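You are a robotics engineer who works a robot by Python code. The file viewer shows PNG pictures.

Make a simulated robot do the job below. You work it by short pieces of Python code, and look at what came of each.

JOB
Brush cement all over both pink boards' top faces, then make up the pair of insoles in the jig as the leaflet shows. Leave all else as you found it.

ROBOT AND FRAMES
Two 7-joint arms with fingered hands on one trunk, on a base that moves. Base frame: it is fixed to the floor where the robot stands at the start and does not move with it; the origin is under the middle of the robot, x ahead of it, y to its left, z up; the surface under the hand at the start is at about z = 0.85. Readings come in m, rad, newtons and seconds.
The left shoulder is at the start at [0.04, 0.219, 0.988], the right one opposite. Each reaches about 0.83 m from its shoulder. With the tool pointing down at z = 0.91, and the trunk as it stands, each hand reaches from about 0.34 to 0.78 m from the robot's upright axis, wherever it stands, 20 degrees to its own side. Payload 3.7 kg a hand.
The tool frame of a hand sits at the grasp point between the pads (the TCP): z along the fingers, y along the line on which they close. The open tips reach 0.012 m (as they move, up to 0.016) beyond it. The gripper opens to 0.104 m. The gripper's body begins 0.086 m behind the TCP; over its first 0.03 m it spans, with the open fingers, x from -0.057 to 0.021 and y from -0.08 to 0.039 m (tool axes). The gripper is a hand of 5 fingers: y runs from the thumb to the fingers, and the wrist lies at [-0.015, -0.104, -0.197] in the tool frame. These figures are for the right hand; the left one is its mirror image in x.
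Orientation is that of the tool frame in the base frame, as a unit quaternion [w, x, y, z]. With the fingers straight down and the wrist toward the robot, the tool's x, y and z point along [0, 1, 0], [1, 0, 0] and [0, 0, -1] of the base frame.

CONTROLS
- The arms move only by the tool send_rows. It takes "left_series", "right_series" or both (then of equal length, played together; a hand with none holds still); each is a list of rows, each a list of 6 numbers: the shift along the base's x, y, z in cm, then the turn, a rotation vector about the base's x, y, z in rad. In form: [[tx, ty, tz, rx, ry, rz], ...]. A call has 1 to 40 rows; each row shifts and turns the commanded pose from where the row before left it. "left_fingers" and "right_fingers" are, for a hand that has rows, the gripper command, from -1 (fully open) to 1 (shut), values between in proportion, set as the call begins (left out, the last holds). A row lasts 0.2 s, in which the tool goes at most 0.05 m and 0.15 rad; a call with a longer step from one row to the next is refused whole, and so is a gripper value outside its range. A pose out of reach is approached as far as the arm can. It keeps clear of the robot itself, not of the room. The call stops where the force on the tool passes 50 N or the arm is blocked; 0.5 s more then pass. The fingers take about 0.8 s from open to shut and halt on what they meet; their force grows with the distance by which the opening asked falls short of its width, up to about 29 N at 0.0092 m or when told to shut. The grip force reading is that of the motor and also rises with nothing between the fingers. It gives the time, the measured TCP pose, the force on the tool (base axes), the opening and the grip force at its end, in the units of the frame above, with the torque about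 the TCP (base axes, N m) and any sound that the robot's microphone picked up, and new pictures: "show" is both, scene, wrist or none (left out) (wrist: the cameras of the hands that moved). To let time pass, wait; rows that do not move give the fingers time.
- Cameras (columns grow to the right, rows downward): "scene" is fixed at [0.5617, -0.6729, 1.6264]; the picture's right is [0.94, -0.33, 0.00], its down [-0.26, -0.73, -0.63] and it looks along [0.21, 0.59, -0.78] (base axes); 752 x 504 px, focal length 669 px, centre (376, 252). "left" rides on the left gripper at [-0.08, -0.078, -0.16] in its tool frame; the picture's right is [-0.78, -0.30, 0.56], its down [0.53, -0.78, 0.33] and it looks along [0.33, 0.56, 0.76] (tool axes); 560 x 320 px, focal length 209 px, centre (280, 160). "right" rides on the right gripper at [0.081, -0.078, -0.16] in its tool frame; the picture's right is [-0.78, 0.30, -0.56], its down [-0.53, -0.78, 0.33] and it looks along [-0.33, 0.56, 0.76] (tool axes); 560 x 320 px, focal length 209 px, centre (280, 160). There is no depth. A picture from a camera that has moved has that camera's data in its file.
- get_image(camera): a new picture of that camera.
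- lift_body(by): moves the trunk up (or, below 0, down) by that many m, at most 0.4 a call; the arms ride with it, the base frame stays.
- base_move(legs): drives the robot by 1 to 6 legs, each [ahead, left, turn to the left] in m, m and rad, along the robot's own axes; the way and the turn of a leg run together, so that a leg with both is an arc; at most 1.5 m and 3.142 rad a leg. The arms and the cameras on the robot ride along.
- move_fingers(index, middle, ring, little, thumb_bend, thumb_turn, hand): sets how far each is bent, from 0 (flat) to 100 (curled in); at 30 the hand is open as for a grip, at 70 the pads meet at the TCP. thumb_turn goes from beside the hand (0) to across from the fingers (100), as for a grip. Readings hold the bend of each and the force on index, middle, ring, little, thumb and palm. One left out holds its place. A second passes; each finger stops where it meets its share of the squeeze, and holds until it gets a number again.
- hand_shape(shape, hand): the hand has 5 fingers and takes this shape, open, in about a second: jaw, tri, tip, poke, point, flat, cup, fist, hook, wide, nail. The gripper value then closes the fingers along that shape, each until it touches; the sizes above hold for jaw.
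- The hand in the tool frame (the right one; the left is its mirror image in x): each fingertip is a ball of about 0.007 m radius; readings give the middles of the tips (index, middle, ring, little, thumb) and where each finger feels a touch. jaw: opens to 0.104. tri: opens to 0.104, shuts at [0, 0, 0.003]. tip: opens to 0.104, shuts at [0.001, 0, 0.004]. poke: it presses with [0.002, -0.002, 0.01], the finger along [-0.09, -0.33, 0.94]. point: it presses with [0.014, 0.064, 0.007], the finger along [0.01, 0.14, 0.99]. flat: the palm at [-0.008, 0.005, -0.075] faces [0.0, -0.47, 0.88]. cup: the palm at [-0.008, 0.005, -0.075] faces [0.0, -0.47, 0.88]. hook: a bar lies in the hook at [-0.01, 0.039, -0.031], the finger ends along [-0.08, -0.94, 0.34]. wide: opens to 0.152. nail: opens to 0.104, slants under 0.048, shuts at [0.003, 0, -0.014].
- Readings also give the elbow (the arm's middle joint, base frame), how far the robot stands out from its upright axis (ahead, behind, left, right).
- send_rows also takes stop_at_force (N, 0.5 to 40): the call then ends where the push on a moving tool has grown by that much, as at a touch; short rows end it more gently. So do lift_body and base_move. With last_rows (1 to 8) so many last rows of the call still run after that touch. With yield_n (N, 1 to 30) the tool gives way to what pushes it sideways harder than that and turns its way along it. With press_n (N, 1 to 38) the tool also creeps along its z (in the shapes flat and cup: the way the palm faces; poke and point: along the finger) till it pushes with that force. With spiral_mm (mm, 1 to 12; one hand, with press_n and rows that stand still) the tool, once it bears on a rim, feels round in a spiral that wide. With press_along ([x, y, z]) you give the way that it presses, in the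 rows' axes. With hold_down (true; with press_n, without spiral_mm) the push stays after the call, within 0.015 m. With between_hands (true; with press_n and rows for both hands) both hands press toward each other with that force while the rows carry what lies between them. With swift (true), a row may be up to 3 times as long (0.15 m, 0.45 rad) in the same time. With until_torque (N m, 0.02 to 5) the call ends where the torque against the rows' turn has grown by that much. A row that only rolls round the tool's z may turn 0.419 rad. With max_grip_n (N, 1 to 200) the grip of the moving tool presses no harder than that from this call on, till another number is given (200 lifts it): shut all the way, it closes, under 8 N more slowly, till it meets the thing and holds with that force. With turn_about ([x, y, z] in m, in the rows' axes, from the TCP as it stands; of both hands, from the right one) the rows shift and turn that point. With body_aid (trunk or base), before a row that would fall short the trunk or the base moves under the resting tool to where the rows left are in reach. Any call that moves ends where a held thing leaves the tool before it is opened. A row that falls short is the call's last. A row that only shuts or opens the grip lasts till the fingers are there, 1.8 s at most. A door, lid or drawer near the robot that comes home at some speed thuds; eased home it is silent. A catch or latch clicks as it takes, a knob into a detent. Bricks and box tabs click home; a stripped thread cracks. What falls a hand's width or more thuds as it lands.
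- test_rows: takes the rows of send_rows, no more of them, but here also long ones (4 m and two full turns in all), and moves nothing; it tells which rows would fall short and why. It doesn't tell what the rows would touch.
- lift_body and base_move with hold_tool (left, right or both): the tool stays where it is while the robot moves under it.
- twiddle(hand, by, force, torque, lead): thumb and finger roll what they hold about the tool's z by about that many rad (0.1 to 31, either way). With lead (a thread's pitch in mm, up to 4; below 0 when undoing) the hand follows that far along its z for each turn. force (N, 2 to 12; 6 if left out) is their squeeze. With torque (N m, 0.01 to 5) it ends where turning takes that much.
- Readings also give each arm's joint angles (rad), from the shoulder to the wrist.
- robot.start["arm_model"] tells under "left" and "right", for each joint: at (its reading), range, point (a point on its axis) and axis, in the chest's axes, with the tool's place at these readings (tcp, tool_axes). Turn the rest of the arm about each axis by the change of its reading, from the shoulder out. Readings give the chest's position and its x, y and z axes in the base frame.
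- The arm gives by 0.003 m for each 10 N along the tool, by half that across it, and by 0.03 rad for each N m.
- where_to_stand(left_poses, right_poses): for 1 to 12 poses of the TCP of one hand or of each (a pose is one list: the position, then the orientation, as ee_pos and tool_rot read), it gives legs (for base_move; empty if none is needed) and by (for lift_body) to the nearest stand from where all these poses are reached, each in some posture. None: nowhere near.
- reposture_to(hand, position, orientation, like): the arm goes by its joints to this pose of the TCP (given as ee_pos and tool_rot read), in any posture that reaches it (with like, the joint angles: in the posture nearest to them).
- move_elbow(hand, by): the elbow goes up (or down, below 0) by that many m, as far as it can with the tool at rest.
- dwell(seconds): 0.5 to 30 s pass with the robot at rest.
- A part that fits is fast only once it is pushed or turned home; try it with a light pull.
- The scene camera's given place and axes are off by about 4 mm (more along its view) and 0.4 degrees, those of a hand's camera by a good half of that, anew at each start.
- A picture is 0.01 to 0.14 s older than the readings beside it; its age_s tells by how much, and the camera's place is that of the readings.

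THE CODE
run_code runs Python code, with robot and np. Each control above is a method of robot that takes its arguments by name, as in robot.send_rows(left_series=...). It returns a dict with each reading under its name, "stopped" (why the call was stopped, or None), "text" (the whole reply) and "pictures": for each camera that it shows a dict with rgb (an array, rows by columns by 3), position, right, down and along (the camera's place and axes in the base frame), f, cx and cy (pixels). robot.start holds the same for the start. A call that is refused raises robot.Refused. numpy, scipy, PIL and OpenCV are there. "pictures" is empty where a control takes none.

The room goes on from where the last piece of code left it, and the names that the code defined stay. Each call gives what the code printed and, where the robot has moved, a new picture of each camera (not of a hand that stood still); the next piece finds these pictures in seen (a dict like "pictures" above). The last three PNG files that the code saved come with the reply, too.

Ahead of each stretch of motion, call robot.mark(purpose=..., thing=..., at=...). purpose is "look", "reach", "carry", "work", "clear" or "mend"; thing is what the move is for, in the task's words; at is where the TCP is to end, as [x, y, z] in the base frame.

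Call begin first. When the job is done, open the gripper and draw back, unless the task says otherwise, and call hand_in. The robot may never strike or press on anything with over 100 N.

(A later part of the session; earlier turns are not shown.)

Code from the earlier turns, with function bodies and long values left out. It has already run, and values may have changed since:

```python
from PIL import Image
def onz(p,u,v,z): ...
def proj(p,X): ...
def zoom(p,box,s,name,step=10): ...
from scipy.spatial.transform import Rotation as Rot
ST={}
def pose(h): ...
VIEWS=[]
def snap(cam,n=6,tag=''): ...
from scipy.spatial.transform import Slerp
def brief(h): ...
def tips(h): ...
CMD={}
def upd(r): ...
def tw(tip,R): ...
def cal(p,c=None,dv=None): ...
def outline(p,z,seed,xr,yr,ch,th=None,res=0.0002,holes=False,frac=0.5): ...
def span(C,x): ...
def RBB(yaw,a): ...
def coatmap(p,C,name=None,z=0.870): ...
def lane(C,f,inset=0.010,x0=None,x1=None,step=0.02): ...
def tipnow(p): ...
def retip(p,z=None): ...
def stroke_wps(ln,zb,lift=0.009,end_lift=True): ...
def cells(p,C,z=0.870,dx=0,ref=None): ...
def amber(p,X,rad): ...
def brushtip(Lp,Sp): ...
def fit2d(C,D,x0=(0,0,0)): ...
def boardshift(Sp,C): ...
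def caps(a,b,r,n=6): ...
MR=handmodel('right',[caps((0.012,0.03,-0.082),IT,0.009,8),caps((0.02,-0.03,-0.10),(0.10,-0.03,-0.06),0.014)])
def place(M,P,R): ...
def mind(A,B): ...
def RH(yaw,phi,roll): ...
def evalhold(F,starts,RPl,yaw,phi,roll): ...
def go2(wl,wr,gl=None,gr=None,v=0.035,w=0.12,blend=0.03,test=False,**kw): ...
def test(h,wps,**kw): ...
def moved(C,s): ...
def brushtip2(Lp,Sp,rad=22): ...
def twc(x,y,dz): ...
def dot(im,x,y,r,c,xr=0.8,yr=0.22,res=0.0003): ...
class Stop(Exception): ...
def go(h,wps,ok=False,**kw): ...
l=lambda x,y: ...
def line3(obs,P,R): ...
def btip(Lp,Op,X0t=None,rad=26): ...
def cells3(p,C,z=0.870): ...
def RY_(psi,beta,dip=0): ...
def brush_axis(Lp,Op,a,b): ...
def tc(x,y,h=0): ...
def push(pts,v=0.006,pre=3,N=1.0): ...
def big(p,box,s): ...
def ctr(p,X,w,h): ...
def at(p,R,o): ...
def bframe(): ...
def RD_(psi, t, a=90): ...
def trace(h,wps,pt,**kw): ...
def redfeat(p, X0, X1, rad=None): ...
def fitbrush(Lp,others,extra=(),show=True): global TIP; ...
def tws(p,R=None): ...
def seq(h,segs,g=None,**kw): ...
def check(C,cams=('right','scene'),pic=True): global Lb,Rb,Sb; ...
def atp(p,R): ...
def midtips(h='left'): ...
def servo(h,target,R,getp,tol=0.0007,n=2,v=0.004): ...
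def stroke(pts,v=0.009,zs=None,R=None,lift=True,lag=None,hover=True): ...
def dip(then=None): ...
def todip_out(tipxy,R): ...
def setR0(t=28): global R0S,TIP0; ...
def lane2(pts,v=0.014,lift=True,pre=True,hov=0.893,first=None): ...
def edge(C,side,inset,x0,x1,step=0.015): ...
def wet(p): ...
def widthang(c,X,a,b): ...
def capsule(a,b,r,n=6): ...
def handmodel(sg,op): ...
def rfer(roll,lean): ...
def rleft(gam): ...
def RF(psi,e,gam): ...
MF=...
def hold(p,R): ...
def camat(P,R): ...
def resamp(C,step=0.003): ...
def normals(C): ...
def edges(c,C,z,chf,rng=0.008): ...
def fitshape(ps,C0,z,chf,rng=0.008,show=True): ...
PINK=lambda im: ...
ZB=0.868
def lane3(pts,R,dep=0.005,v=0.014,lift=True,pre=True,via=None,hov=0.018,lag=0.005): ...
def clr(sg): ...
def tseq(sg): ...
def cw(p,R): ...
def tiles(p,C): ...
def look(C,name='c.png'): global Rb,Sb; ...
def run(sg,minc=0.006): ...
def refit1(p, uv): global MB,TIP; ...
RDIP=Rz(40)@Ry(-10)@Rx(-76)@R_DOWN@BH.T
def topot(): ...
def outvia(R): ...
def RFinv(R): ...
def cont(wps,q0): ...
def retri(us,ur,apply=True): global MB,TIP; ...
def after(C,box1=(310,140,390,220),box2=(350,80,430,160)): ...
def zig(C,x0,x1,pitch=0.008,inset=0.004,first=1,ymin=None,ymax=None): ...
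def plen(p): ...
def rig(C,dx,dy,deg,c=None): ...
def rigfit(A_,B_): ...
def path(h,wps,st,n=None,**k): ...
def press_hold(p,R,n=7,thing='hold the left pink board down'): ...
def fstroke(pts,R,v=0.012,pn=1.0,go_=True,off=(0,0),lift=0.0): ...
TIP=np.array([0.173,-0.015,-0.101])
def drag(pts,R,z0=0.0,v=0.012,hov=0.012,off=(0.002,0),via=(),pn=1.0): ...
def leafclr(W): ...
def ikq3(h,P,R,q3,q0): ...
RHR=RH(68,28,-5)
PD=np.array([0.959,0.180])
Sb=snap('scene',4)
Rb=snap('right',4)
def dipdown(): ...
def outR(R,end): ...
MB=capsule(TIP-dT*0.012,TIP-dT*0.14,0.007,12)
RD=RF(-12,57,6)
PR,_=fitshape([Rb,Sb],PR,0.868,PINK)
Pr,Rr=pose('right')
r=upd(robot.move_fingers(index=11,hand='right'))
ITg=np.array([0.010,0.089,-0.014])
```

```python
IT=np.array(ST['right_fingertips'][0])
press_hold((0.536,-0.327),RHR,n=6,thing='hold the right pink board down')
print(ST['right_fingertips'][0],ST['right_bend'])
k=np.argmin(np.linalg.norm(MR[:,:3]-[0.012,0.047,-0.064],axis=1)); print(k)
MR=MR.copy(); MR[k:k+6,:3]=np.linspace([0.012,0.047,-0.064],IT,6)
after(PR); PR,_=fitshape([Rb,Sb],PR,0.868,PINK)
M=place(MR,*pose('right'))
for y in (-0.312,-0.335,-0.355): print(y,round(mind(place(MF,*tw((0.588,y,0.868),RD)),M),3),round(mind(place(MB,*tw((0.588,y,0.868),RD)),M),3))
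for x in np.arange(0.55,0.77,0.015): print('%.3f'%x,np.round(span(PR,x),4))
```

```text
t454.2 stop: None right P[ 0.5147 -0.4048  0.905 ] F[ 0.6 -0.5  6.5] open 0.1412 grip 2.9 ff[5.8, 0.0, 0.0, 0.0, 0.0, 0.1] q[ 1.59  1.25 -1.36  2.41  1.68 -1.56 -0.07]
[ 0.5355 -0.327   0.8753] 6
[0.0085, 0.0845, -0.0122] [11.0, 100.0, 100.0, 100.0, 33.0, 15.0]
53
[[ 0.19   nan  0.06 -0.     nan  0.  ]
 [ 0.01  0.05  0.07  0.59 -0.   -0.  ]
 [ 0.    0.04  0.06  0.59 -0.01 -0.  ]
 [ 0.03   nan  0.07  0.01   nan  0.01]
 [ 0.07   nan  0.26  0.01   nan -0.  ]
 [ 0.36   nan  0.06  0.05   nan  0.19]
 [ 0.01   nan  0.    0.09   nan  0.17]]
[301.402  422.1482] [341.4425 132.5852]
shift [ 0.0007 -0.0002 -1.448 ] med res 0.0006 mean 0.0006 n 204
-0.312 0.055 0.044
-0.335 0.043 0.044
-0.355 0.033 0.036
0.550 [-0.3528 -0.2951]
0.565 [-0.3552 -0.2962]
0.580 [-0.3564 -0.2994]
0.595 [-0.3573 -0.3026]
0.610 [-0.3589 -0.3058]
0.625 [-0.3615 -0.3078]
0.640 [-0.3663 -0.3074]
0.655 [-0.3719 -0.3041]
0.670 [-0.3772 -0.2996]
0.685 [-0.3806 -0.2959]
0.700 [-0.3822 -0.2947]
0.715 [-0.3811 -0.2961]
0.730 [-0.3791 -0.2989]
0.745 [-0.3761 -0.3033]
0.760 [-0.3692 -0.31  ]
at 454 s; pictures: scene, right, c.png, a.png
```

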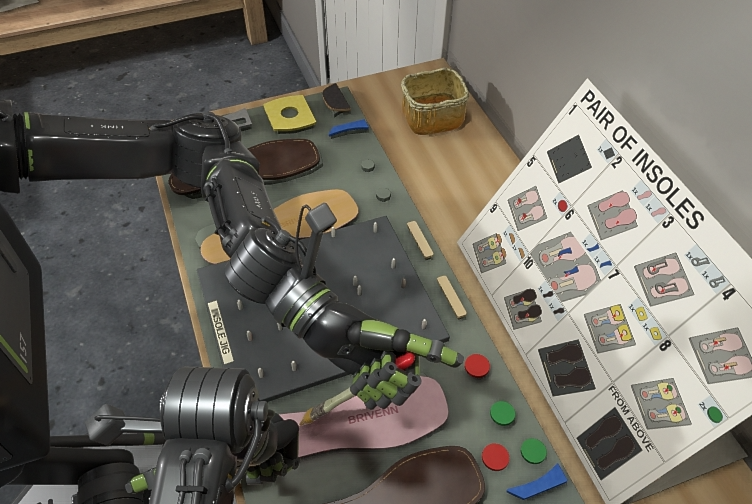

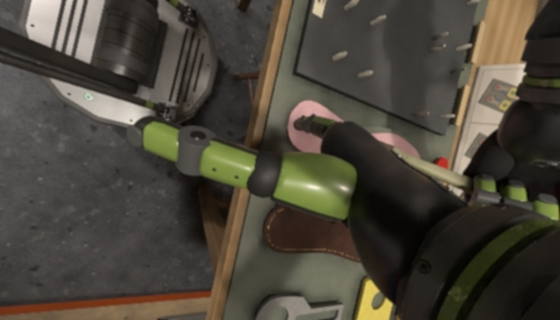

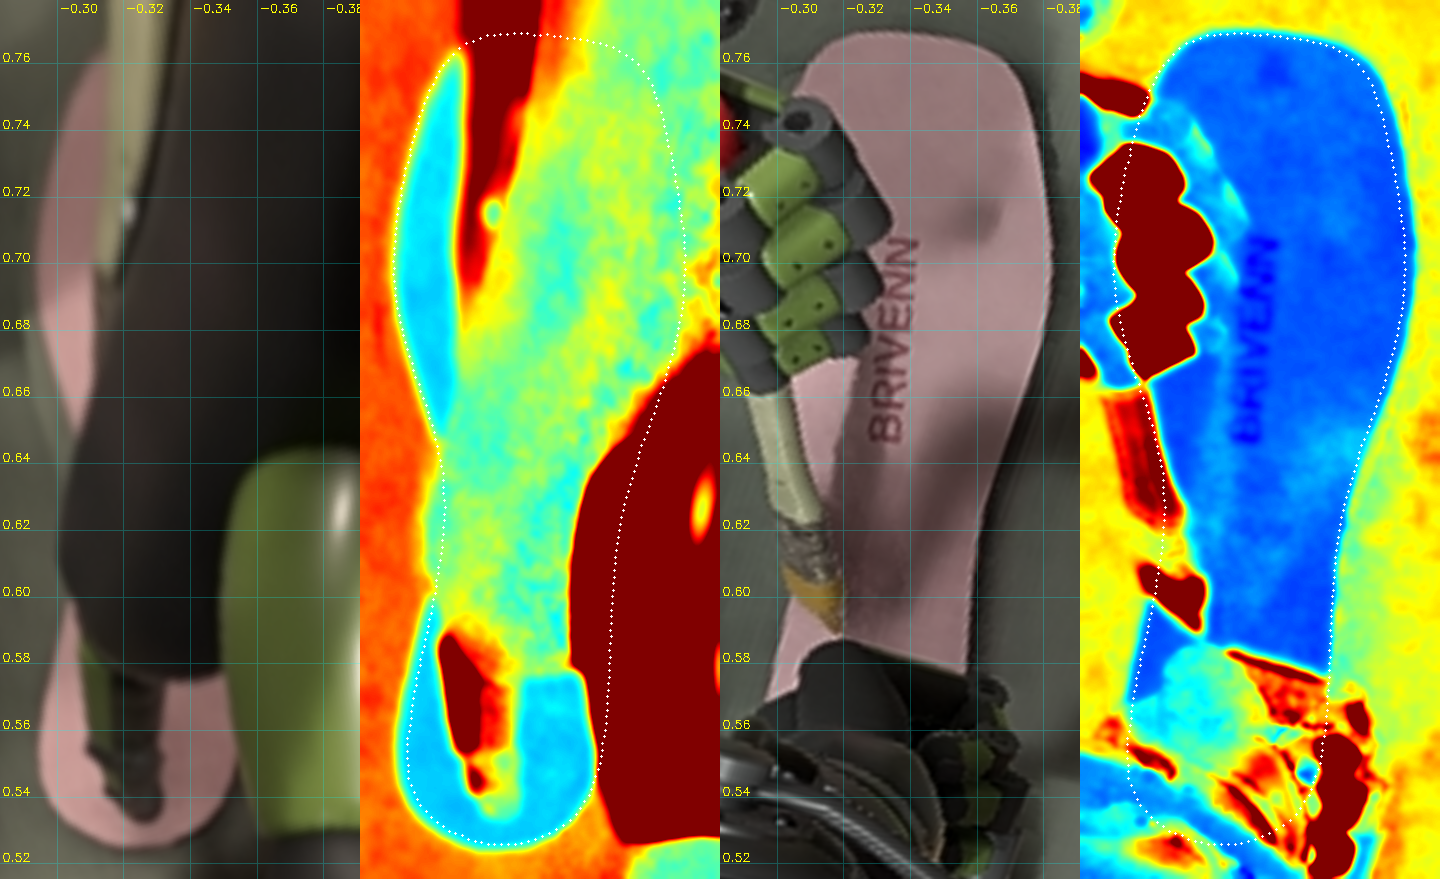

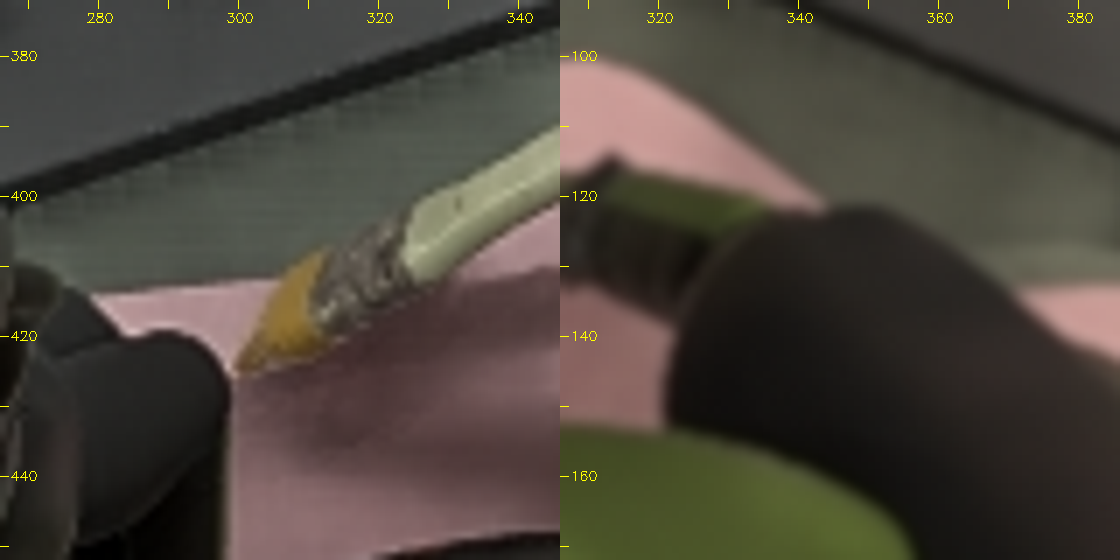

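```python
yc=lambda x:-0.326-0.072*(x-0.55)
robot.mark(purpose='work',thing='brush cement on the right pink board',at=list(map(float,tw((0.764,-0.331,ZB),RD)[0])))
CMD['left']=(pose('left')[0],RD)
run([([tw((0.589,yc(0.588)+0.011,ZB-0.001),RD)],dict(v=0.008))]); print(ST['left_elbow'])
fstroke([(0.766,yc(0.764)+0.011)],RD); print(ST['left_elbow'])
def afterS(C,name='c.png'):
    global Sb
    Sb=snap('scene',6); a=coatmap(Sb,C,z=0.868); print(tiles(Sb,C).T[:,::-1])
    P_,R_=pose('left'); us=proj(cal(Sb),P_+R_@TIP); print('tip px',us)
    b=zoom(Sb,(int(us[0])-35,int(us[1])-50,int(us[0])+45,int(us[1])+30),7,None)
    H=max(a.shape[0],b.shape[0]); pad=lambda im:np.pad(im,((0,H-im.shape[0]),(0,0),(0,0)))
    Image.fromarray(np.hstack([pad(a),pad(b)])).save(name)
afterS(PR); print(brief('right'),tips('right')[0])
```

```text
[0.5593, 0.0681, 0.9663]
15 rows [0.06  0.056 0.951] len 0.177
t458.8 stop: None left P[ 0.8535 -0.4303  1.0187] F[-0.7 -0.3  1.4] open 0.0000 grip 28.5 ff[3.7, 1.0, 0.0, 1.7, 0.2, 0.0] q[ 1.4  -0.21 -1.28  0.71  1.7  -0.36  1.49]
tip [ 0.7662 -0.3282  0.8652]
[0.5649, -0.0127, 1.0272]
[[ 0.1   0.04  0.05  0.05 -0.01  0.03  0.05]
 [  nan   nan   nan   nan -0.02  0.05   nan]
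 [ 0.13  0.19 -0.01 -0.   -0.01 -0.01 -0.01]]
tip px [438.5616 389.2719]
right P[ 0.5148 -0.4049  0.905 ] F[-0.4  1.1  5.9] open 0.1412 grip 3.1 ff[5.7, 0.0, 0.0, 0.0, 0.1, 0.1] q[ 1.58  1.25 -1.36  2.41  1.67 -1.56 -0.07] [ 0.5358 -0.3271  0.8755]
at 459 s; pictures: scene, left, c.png
```

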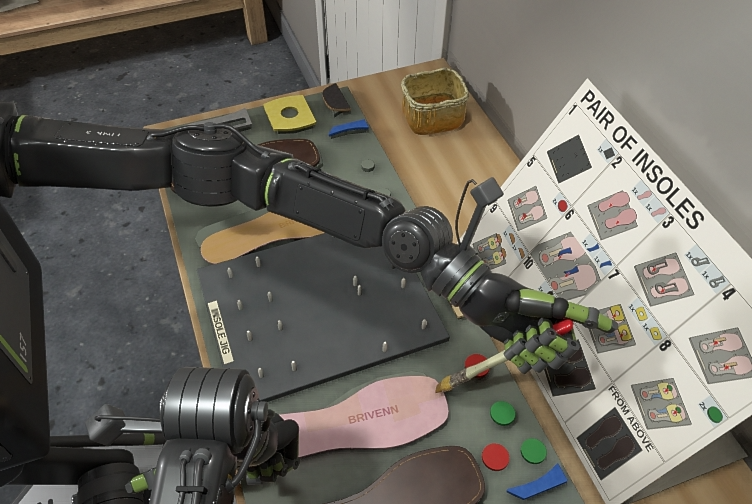

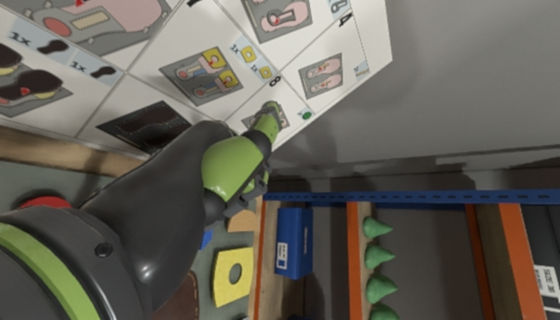

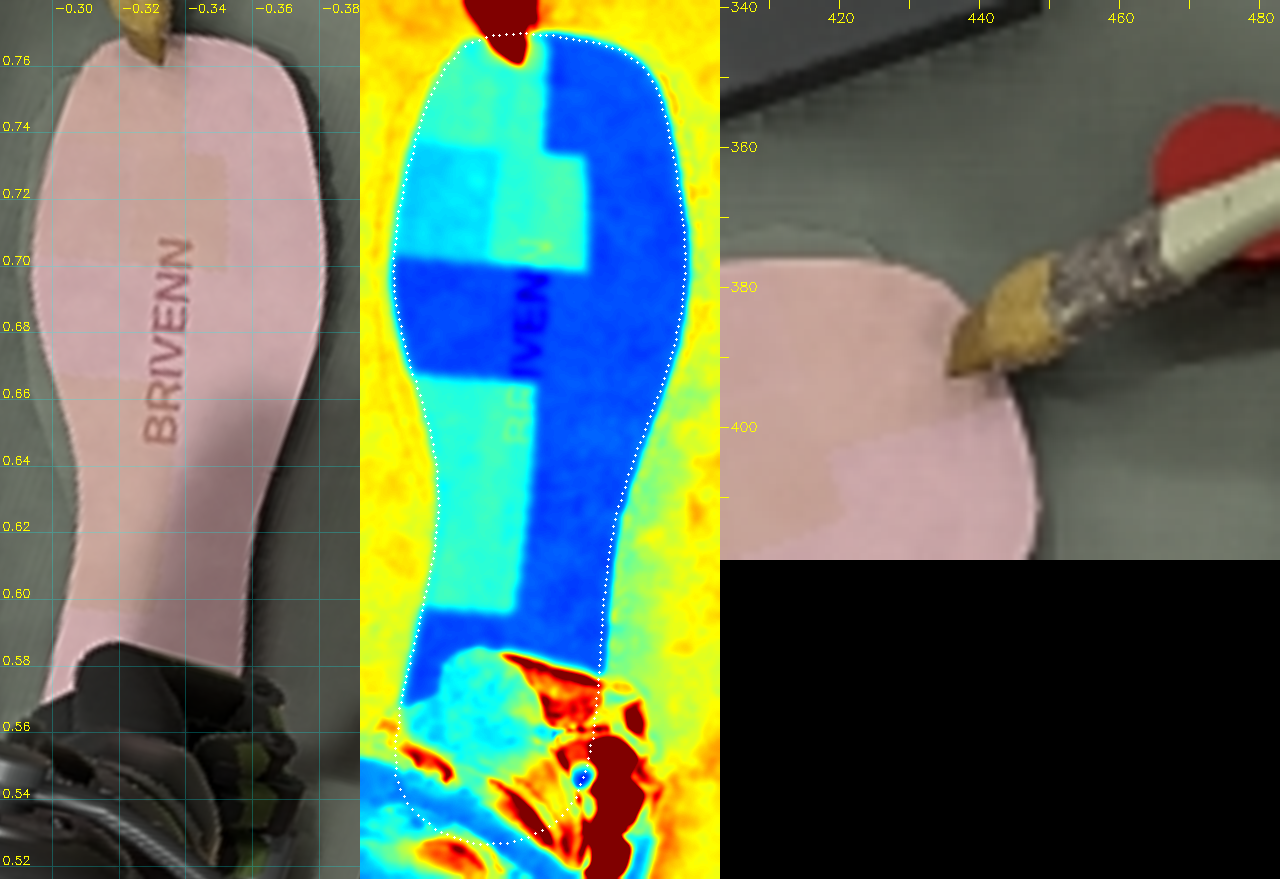

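```python
def tl(t,x0,x1): return [(x0,yc(x0)+t),(x1,yc(x1)+t)]
robot.mark(purpose='work',thing='brush cement on the right pink board',at=list(map(float,tw((0.764,-0.341,ZB),RD)[0])))
drag(tl(0.0,0.593,0.764),RD,z0=-0.002,pn=1.3); print(ST['left_elbow'])
drag([(0.645,yc(0.645)+0.018),(0.68,yc(0.68)+0.021),(0.760,yc(0.76)+0.021)],RD,z0=-0.002,pn=1.3)
afterS(PR)
```

```text
15 rows [0.058 0.061 0.95 ] len 0.171
t464.5 stop: None left P[ 0.8531 -0.4421  1.0185] F[-0.3  0.2  1.7] open 0.0000 grip 28.8 ff[3.8, 1.1, 0.0, 1.9, 0.3, 0.0] q[ 1.4  -0.25 -1.26  0.65  1.73 -0.37  1.44]
tip [ 0.7653 -0.3397  0.8655]
[0.5603, -0.0237, 1.0338]
10 rows [0.107 0.11  0.95 ] len 0.115
t469.1 stop: None left P[ 0.8487 -0.4209  1.0186] F[-1.3  0.1  0.8] open 0.0000 grip 28.5 ff[3.6, 1.2, 0.1, 2.3, 0.3, 0.0] q[ 1.44 -0.14 -1.42  0.81  1.76 -0.3   1.58]
tip [ 0.7604 -0.3186  0.8658]
[[ 0.09  0.04  0.07  0.1   0.05  0.05  0.08]
 [  nan   nan   nan   nan  0.06  0.08   nan]
 [ 0.12  0.2   0.04 -0.   -0.01 -0.01  0.03]]
tip px [431.4263 383.9247]
at 469 s; pictures: scene, left, c.png
```

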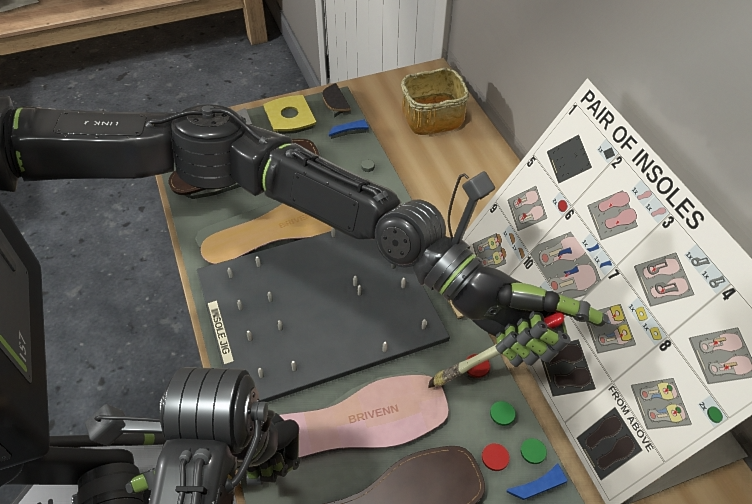

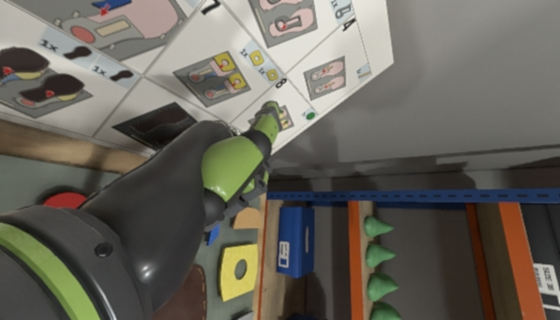

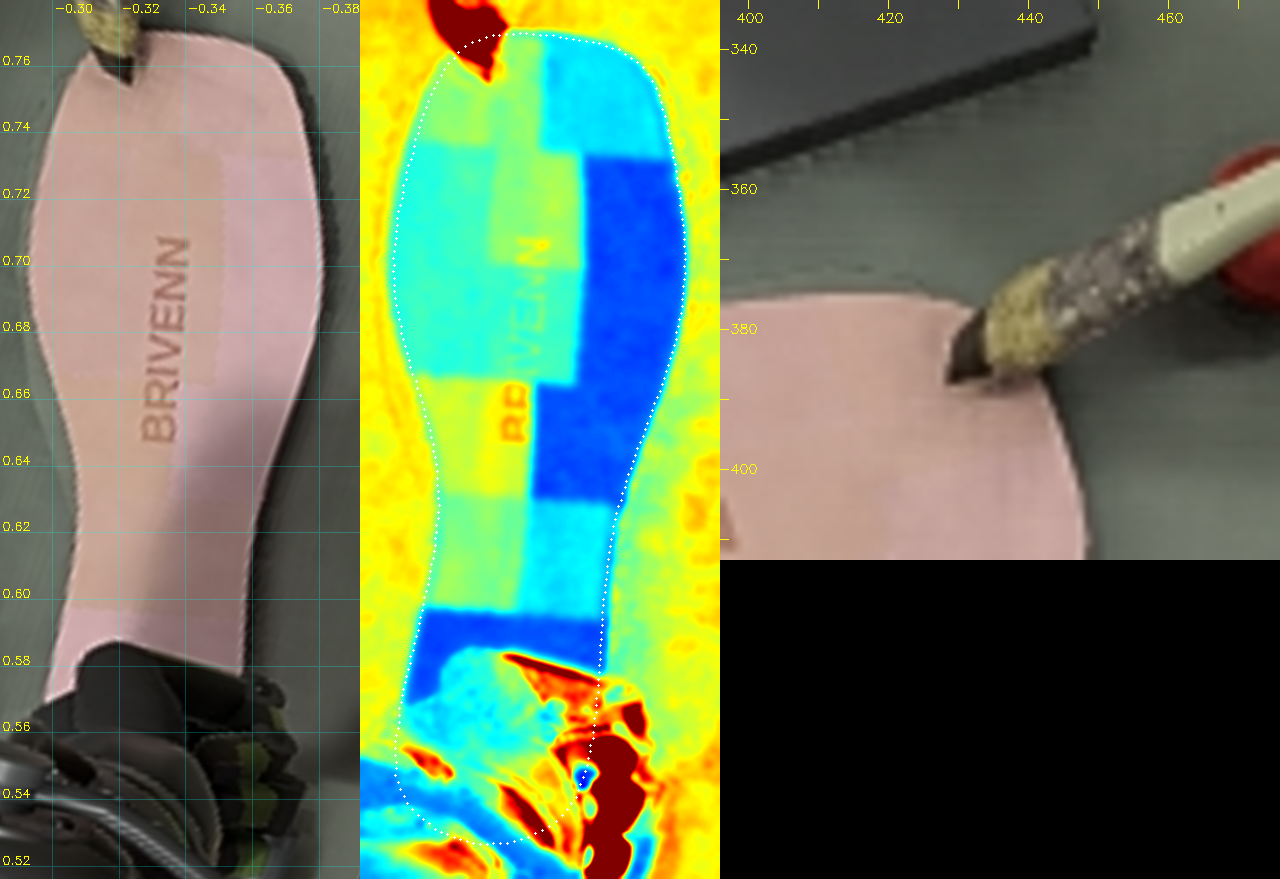

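```python
def potR(R):
    S=Slerp([0,1],Rot.from_matrix([RDIP,R])); T=CMD['left'][0]+CMD['left'][1]@TIP
    return [tw((T[0]+0.002,T[1],ZB+0.016),R),tw((max(0.70,T[0]-0.02),-0.23,0.925),R),tw((0.79,-0.03,0.94),S([0.72])[0].as_matrix()),tw((0.89,0.125,0.948),S([0.28])[0].as_matrix()),tw((*PD,0.946),RDIP),tw((*PD,0.925),RDIP)]
def redip(R):
    w=potR(R); c=cont(w,ST['left_joint angles']); lf=min(leafclr(place(MF,*a)) for a in path('left',w,CMD['left'],v=0.04,blend=0.015))
    print('q6 max %.2f leaf %.3f'%(c[:,5].max(),lf))
    if lf<0.02: raise Stop('leaf')
    robot.mark(purpose='work',thing='dip the brush in the cement',at=list(map(float,tw((*PD,0.871),RDIP)[0])))
    run([(w,dict(v=0.04,blend=0.015,ease=False)),([tw((*PD,0.871),RDIP)],dict(v=0.022))]); print(brief('left'))
def dragin(pts,R,**k):
    p=np.array(pts,float)
    robot.mark(purpose='work',thing='brush cement on the right pink board',at=list(map(float,tw((*p[-1],ZB),R)[0])))
    w=outR(R,(p[0][0]+0.03,p[0][1],0.895))
    run([(w,dict(v=0.04,blend=0.015,ease=False)),([tw((p[0][0]+0.003,p[0][1],ZB+0.011),R),tw((p[0][0]+0.002,p[0][1],ZB+k.get('z0',-0.002)),R)],dict(v=0.016,blend=0.005))]); print(ST['left_elbow'])
    return fstroke(p[1:]+[0.002,0],R,pn=k.get('pn',1.3))
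redip(RD)
dragin(tl(-0.010,0.593,0.764),RD)
afterS(PR)
```

```text
q6 max -0.14 leaf 0.073
left P[1.0133 0.0661 1.0296] F[-0.1 -0.6 -0.7] open 0.0000 grip 29.6 ff[2.6, 1.3, 0.0, 3.1, 0.3, 0.0] q[ 1.18  0.55 -0.94  0.99  0.45 -0.1   1.9 ]
[0.5571, 0.0484, 0.9611]
15 rows [0.053 0.058 0.95 ] len 0.171
t483.3 stop: None left P[ 0.8522 -0.4522  1.0158] F[-1.4 -0.7  0.7] open 0.0000 grip 28.7 ff[4.0, 1.1, 0.1, 2.2, 0.4, 0.0] q[ 1.38 -0.31 -1.19  0.56  1.74 -0.39  1.35]
tip [ 0.7644 -0.3508  0.8622]
[[0.09 0.04 0.07 0.1  0.05 0.05 0.08]
 [ nan  nan  nan  nan 0.08 0.11  nan]
 [0.12 0.19 0.06 0.07 0.03 0.03 0.05]]
tip px [444.0618 406.4512]
at 483 s; pictures: scene, left, c.png
```

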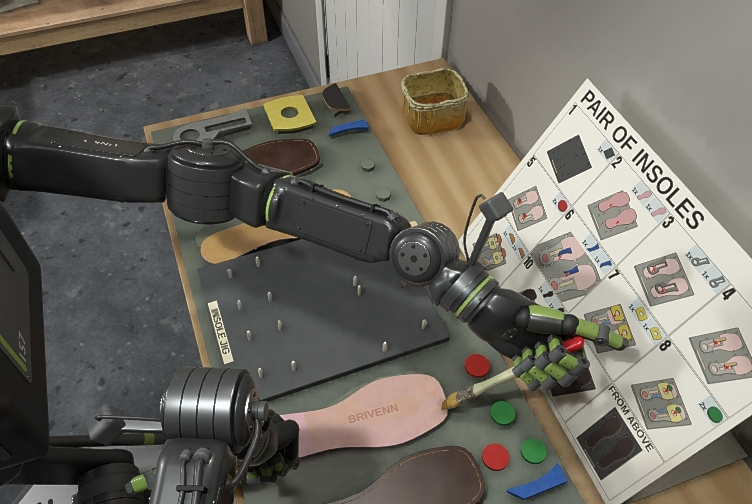

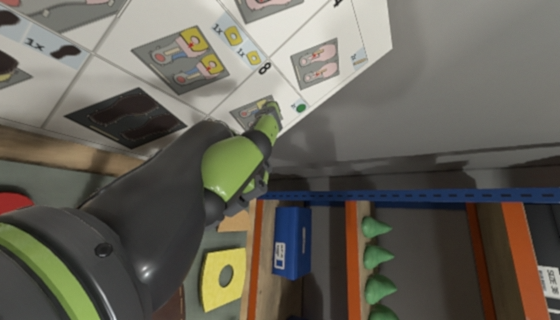

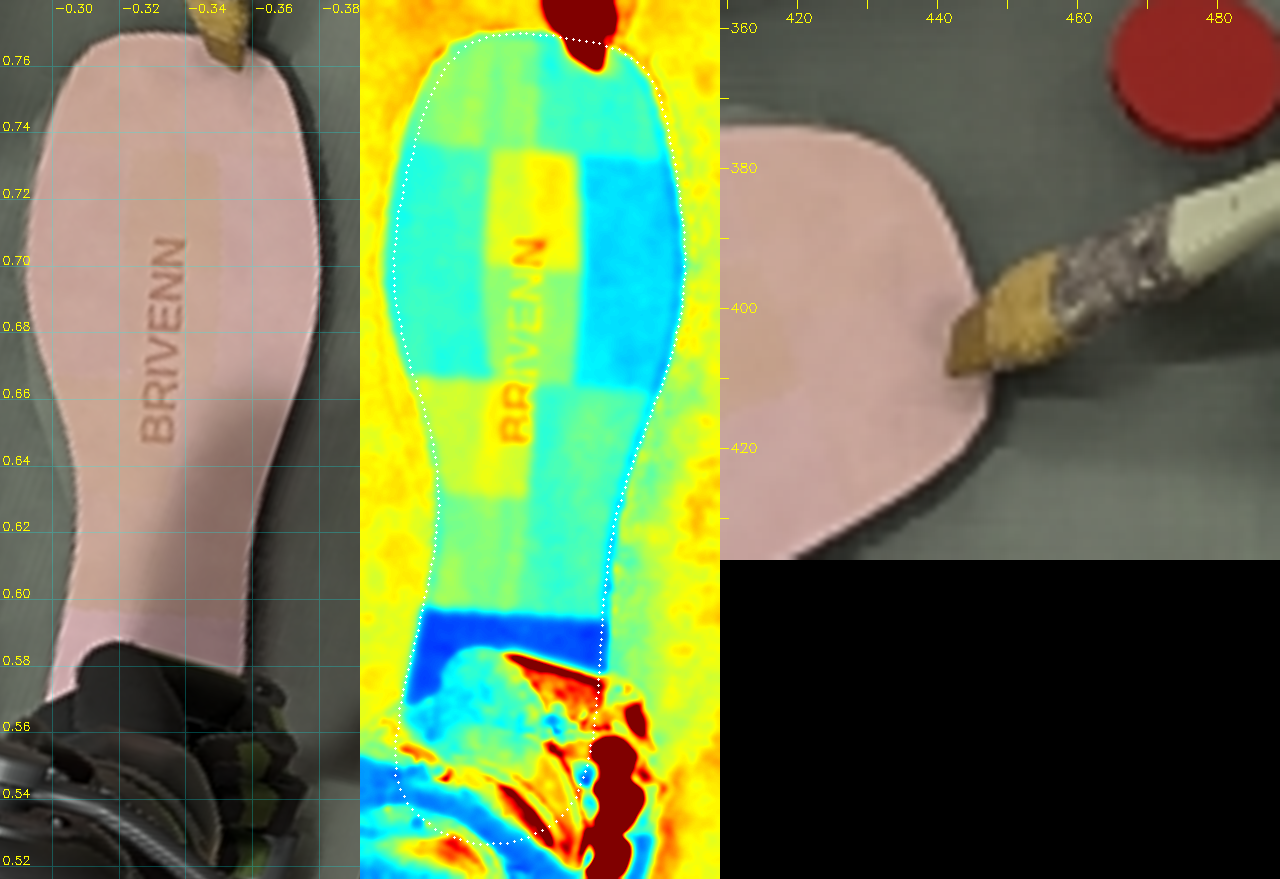

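```python
PR,_=fitshape([Sb],PR,0.868,PINK)
xs=np.array([0.55,0.61,0.70,0.76]); cs=[np.mean(span(PR,x)) for x in xs]; print(np.round(cs,4),np.round(yc(xs),4))
for x in np.arange(0.59,0.77,0.015): a,b=span(PR,x); print('%.3f  %.4f %.4f'%(x,a-yc(x),b-yc(x)))
def tp(l): return [(x,yc(x)+t) for x,t in l]
robot.mark(purpose='work',thing='brush cement on the right pink board',at=list(map(float,tw((0.76,-0.36,ZB),RD)[0])))
drag(tp([(0.593,-0.020),(0.64,-0.020),(0.761,-0.019)]),RD,z0=-0.002,pn=1.3)
RD2=RF(-6,57,6)
drag(tp([(0.642,-0.026),(0.67,-0.029),(0.72,-0.028),(0.753,-0.026)]),RD2,z0=-0.002,pn=1.3)
afterS(PR)
```

```text
shift [0.0007 0.0008 1.4639] med res 0.0004 mean 0.0004 n 147
[-0.3256 -0.3325 -0.3363 -0.3365] [-0.326  -0.3303 -0.3368 -0.3411]
0.590  -0.0289 0.0266
0.605  -0.0285 0.0248
0.620  -0.0290 0.0237
0.635  -0.0316 0.0249
0.650  -0.0353 0.0284
0.665  -0.0395 0.0341
0.680  -0.0424 0.0402
0.695  -0.0434 0.0437
0.710  -0.0421 0.0445
0.725  -0.0388 0.0432
0.740  -0.0347 0.0408
0.755  -0.0292 0.0367
0.770  0.0002 0.0215
14 rows [0.05  0.054 0.95 ] len 0.168
t489.1 stop: None left P[ 0.85   -0.4612  1.0178] F[-1.   1.1  0.5] open 0.0000 grip 29.0 ff[3.4, 0.9, 0.1, 2.4, 0.4, 0.0] q[ 1.42 -0.33 -1.28  0.54  1.85 -0.36  1.33]
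tip [ 0.7626 -0.3589  0.8645]
11 rows [0.074 0.09  0.95 ] len 0.112
t494.2 stop: None left P[ 0.8528 -0.4563  1.0182] F[0.1 0.  0.8] open 0.0000 grip 29.3 ff[3.0, 1.1, 0.0, 2.5, 0.2, 0.0] q[ 1.52 -0.27 -1.62  0.7   1.48 -0.18  2.09]
tip [ 0.7552 -0.3637  0.8649]
[[0.09 0.04 0.07 0.1  0.05 0.05 0.09]
 [ nan  nan  nan  nan 0.08 0.1   nan]
 [0.14 0.18 0.06 0.09 0.07 0.05 0.07]]
tip px [441.4102 416.9522]
at 494 s; pictures: scene, left, c.png
```

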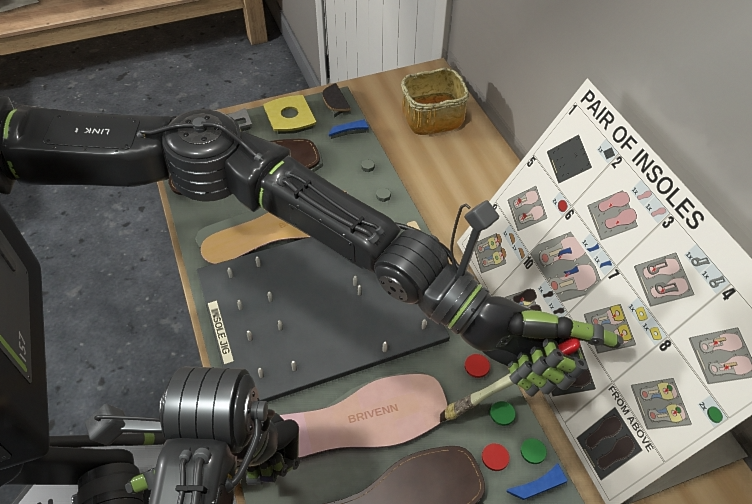

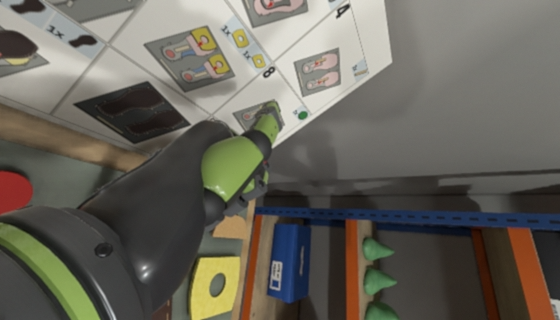

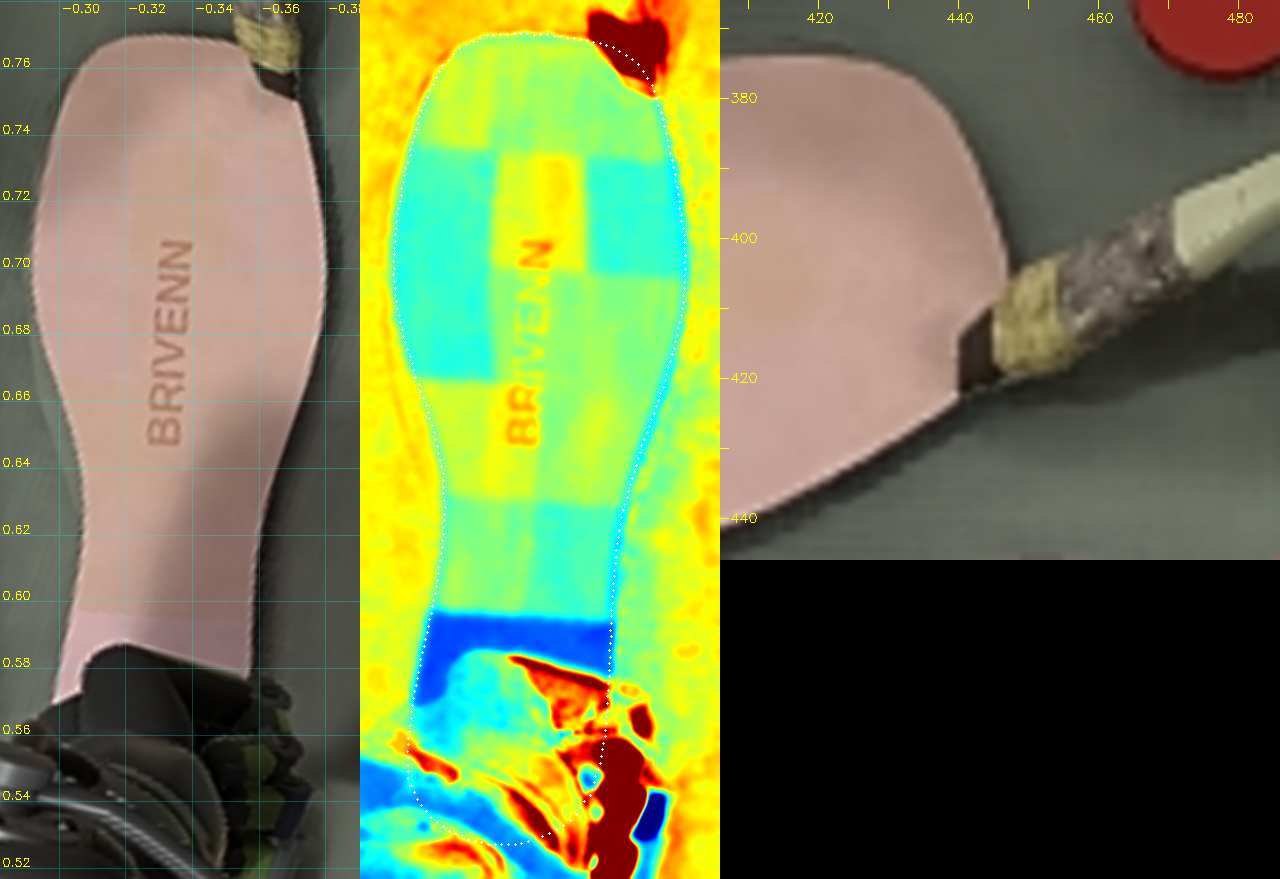

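```python
cS=cal(Sb); zoom(Sb,(395,55,475,140),10,'a.png')
rim=onz(cS,432,73.5,0.92); print(rim)
for z in (0.90,0.89,0.885,0.88,0.875,0.87): print(z,onz(cS,432,94.5,z))
print([ (v['id'],v['cam'],v['tag'],np.round(v.get('tcp',np.zeros(3)),3).tolist()) for v in VIEWS if v['cam']=='left'][-30:])
```

```text
[0.9733 0.2089 0.92  ]
0.9 [0.9624 0.1788 0.9   ]
0.89 [0.968  0.1905 0.89  ]
0.885 [0.9707 0.1964 0.885 ]
0.88 [0.9735 0.2022 0.88  ]
0.875 [0.9762 0.2081 0.875 ]
0.87 [0.979 0.214 0.87 ]
[(122, 'left', '', [0.899, 0.047, 0.891]), (124, 'left', '', [0.989, 0.125, 1.073]), (127, 'left', '', [0.984, 0.128, 1.076]), (129, 'left', '', [0.666, 0.013, 0.994]), (132, 'left', '', [0.761, 0.026, 0.974]), (135, 'left', '', [0.836, 0.034, 0.96]), (138, 'left', '', [0.85, -0.011, 1.0]), (141, 'left', '', [0.989, 0.126, 1.067]), (143, 'left', '', [0.886, 0.015, 0.854]), (145, 'left', '', [0.886, 0.014, 0.853]), (147, 'left', '', [0.898, 0.025, 0.844]), (148, 'left', '', [0.981, 0.132, 1.053]), (151, 'left', '', [0.974, 0.132, 1.054]), (153, 'left', '', [0.621, 0.006, 0.994]), (156, 'left', '', [0.741, 0.026, 0.965]), (159, 'left', '', [0.645, 0.017, 0.996]), (162, 'left', '', [0.774, 0.037, 0.998]), (165, 'left', '', [0.834, 0.018, 0.996]), (168, 'left', '', [0.611, -0.0, 1.003]), (171, 'left', '', [0.781, 0.028, 0.962]), (174, 'left', '', [0.836, 0.015, 0.972]), (177, 'left', '', [0.835, 0.016, 0.97]), (180, 'left', '', [0.835, 0.016, 0.97]), (184, 'left', '', [0.845, 0.095, 1.009]), (186, 'left', '', [0.904, 0.004, 1.007]), (188, 'left', '', [0.904, 0.004, 1.007]), (207, 'left', '', [0.888, -0.055, 1.039]), (227, 'left', '', [0.719, 0.083, 1.028]), (233, 'left', '', [0.773, 0.024, 1.012]), (240, 'left', '', [0.877, -0.079, 1.017])]
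at 494 s; pictures: a.png
```

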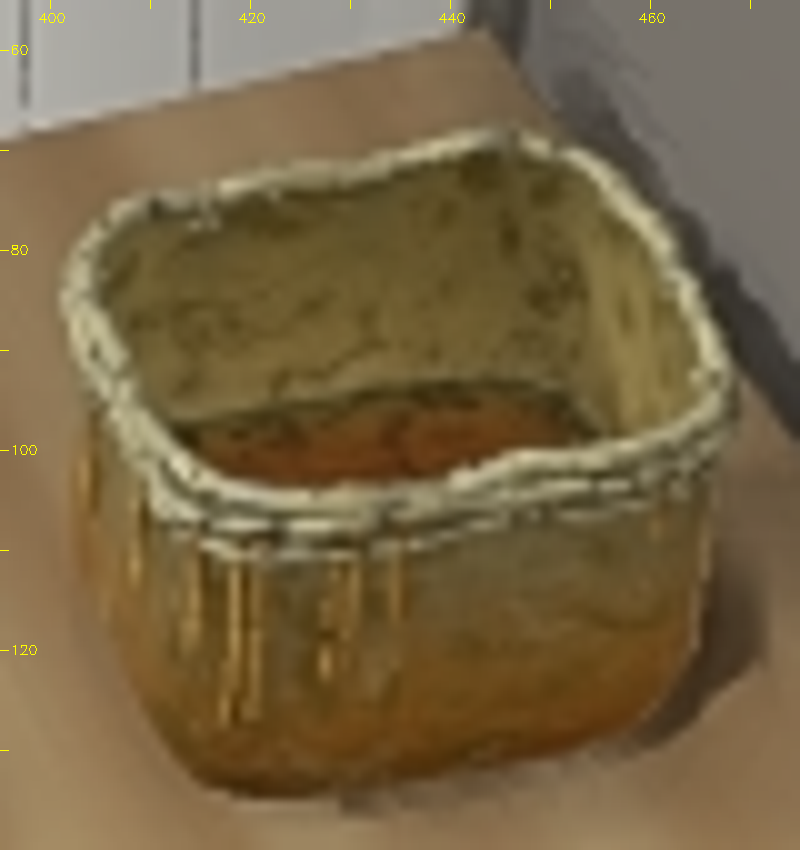

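```python
def redip(R,z=0.861):
    w=potR(R); c=cont(w,ST['left_joint angles']); lf=min(leafclr(place(MF,*a)) for a in path('left',w,CMD['left'],v=0.04,blend=0.015))
    print('q6 max %.2f leaf %.3f'%(c[:,5].max(),lf))
    if lf<0.02: raise Stop('leaf')
    robot.mark(purpose='work',thing='dip the brush in the cement',at=list(map(float,tw((*PD,z),RDIP)[0])))
    run([(w,dict(v=0.04,blend=0.015,ease=False)),([tw((*PD,z),RDIP)],dict(v=0.02))]); print(brief('left'))
redip(RD2)
Sd=snap('scene',3); zoom(Sd,(380,20,500,140),7,'a.png')
```

```text
q6 max -0.12 leaf 0.074
left P[1.014  0.0672 1.0201] F[-0.2 -0.8  0.3] open 0.0000 grip 28.6 ff[2.0, 1.0, 0.1, 2.9, 0.3, 0.1] q[ 1.18  0.55 -0.97  0.97  0.37 -0.07  1.99]
at 499 s; pictures: scene, left, a.png
```

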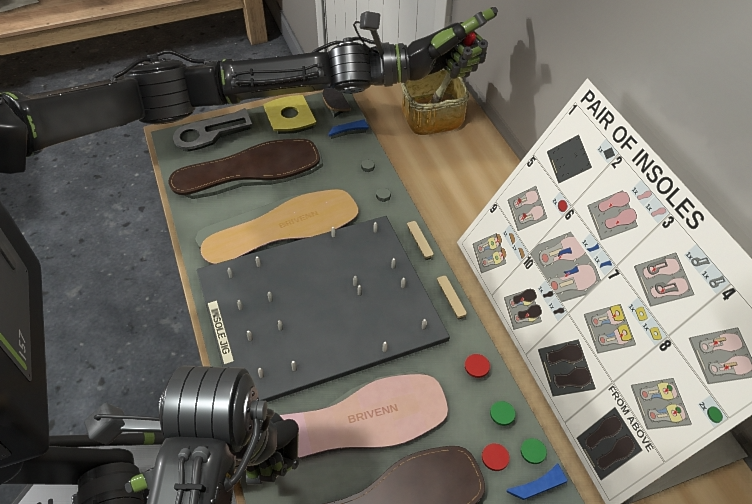

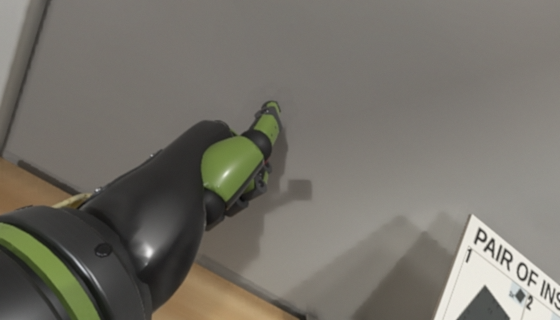

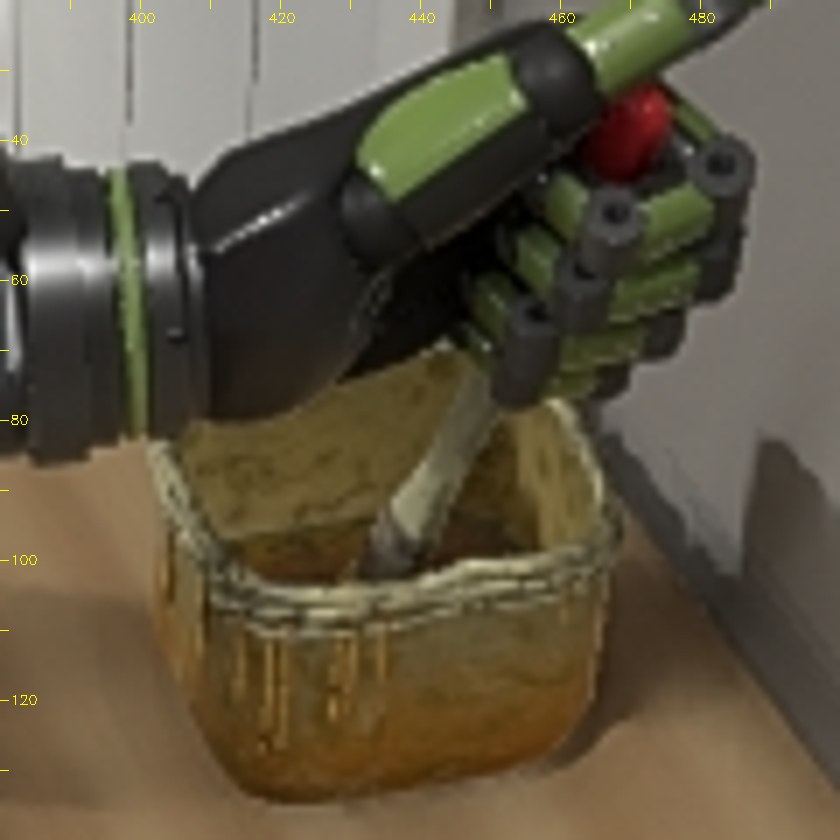

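```python
dragin(tp([(0.592,0.018),(0.64,0.019),(0.68,0.029),(0.72,0.031),(0.757,0.028)]),RD,z0=-0.0035)
afterS(PR,'a.png')
drag(tp([(0.592,0.005),(0.764,0.006)]),RD,z0=-0.0035,pn=1.3)
afterS(PR)
```

```text
[0.5562, 0.0749, 0.9613]
15 rows [0.065 0.06  0.949] len 0.166
t507.6 stop: None left P[ 0.8457 -0.4137  1.0162] F[-1.2  0.1  1.7] open 0.0000 grip 28.8 ff[3.4, 0.7, 0.2, 2.1, 0.2, 0.0] q[ 1.39 -0.11 -1.33  0.86  1.63 -0.35  1.62]
tip [ 0.758  -0.3107  0.8636]
[[0.07 0.04 0.1  0.25 0.08 0.07 0.1 ]
 [ nan  nan  nan  nan 0.08 0.1   nan]
 [0.14 0.16 0.06 0.09 0.07 0.05 0.08]]
tip px [427.18   380.0097]
15 rows [0.058 0.058 0.949] len 0.172
t513.6 stop: None left P[ 0.8513 -0.4366  1.0159] F[-0.8  0.   1. ] open 0.0000 grip 28.6 ff[3.0, 0.7, 0.1, 2.1, 0.1, 0.0] q[ 1.38 -0.24 -1.23  0.67  1.69 -0.39  1.44]
tip [ 0.7636 -0.3335  0.8633]
[[0.1  0.04 0.26 0.25 0.07 0.07 0.08]
 [ nan  nan  nan  nan 0.11 0.29  nan]
 [0.13 0.23 0.06 0.09 0.07 0.05 0.1 ]]
tip px [438.1697 394.1953]
at 514 s; pictures: scene, left, a.png, c.png
```

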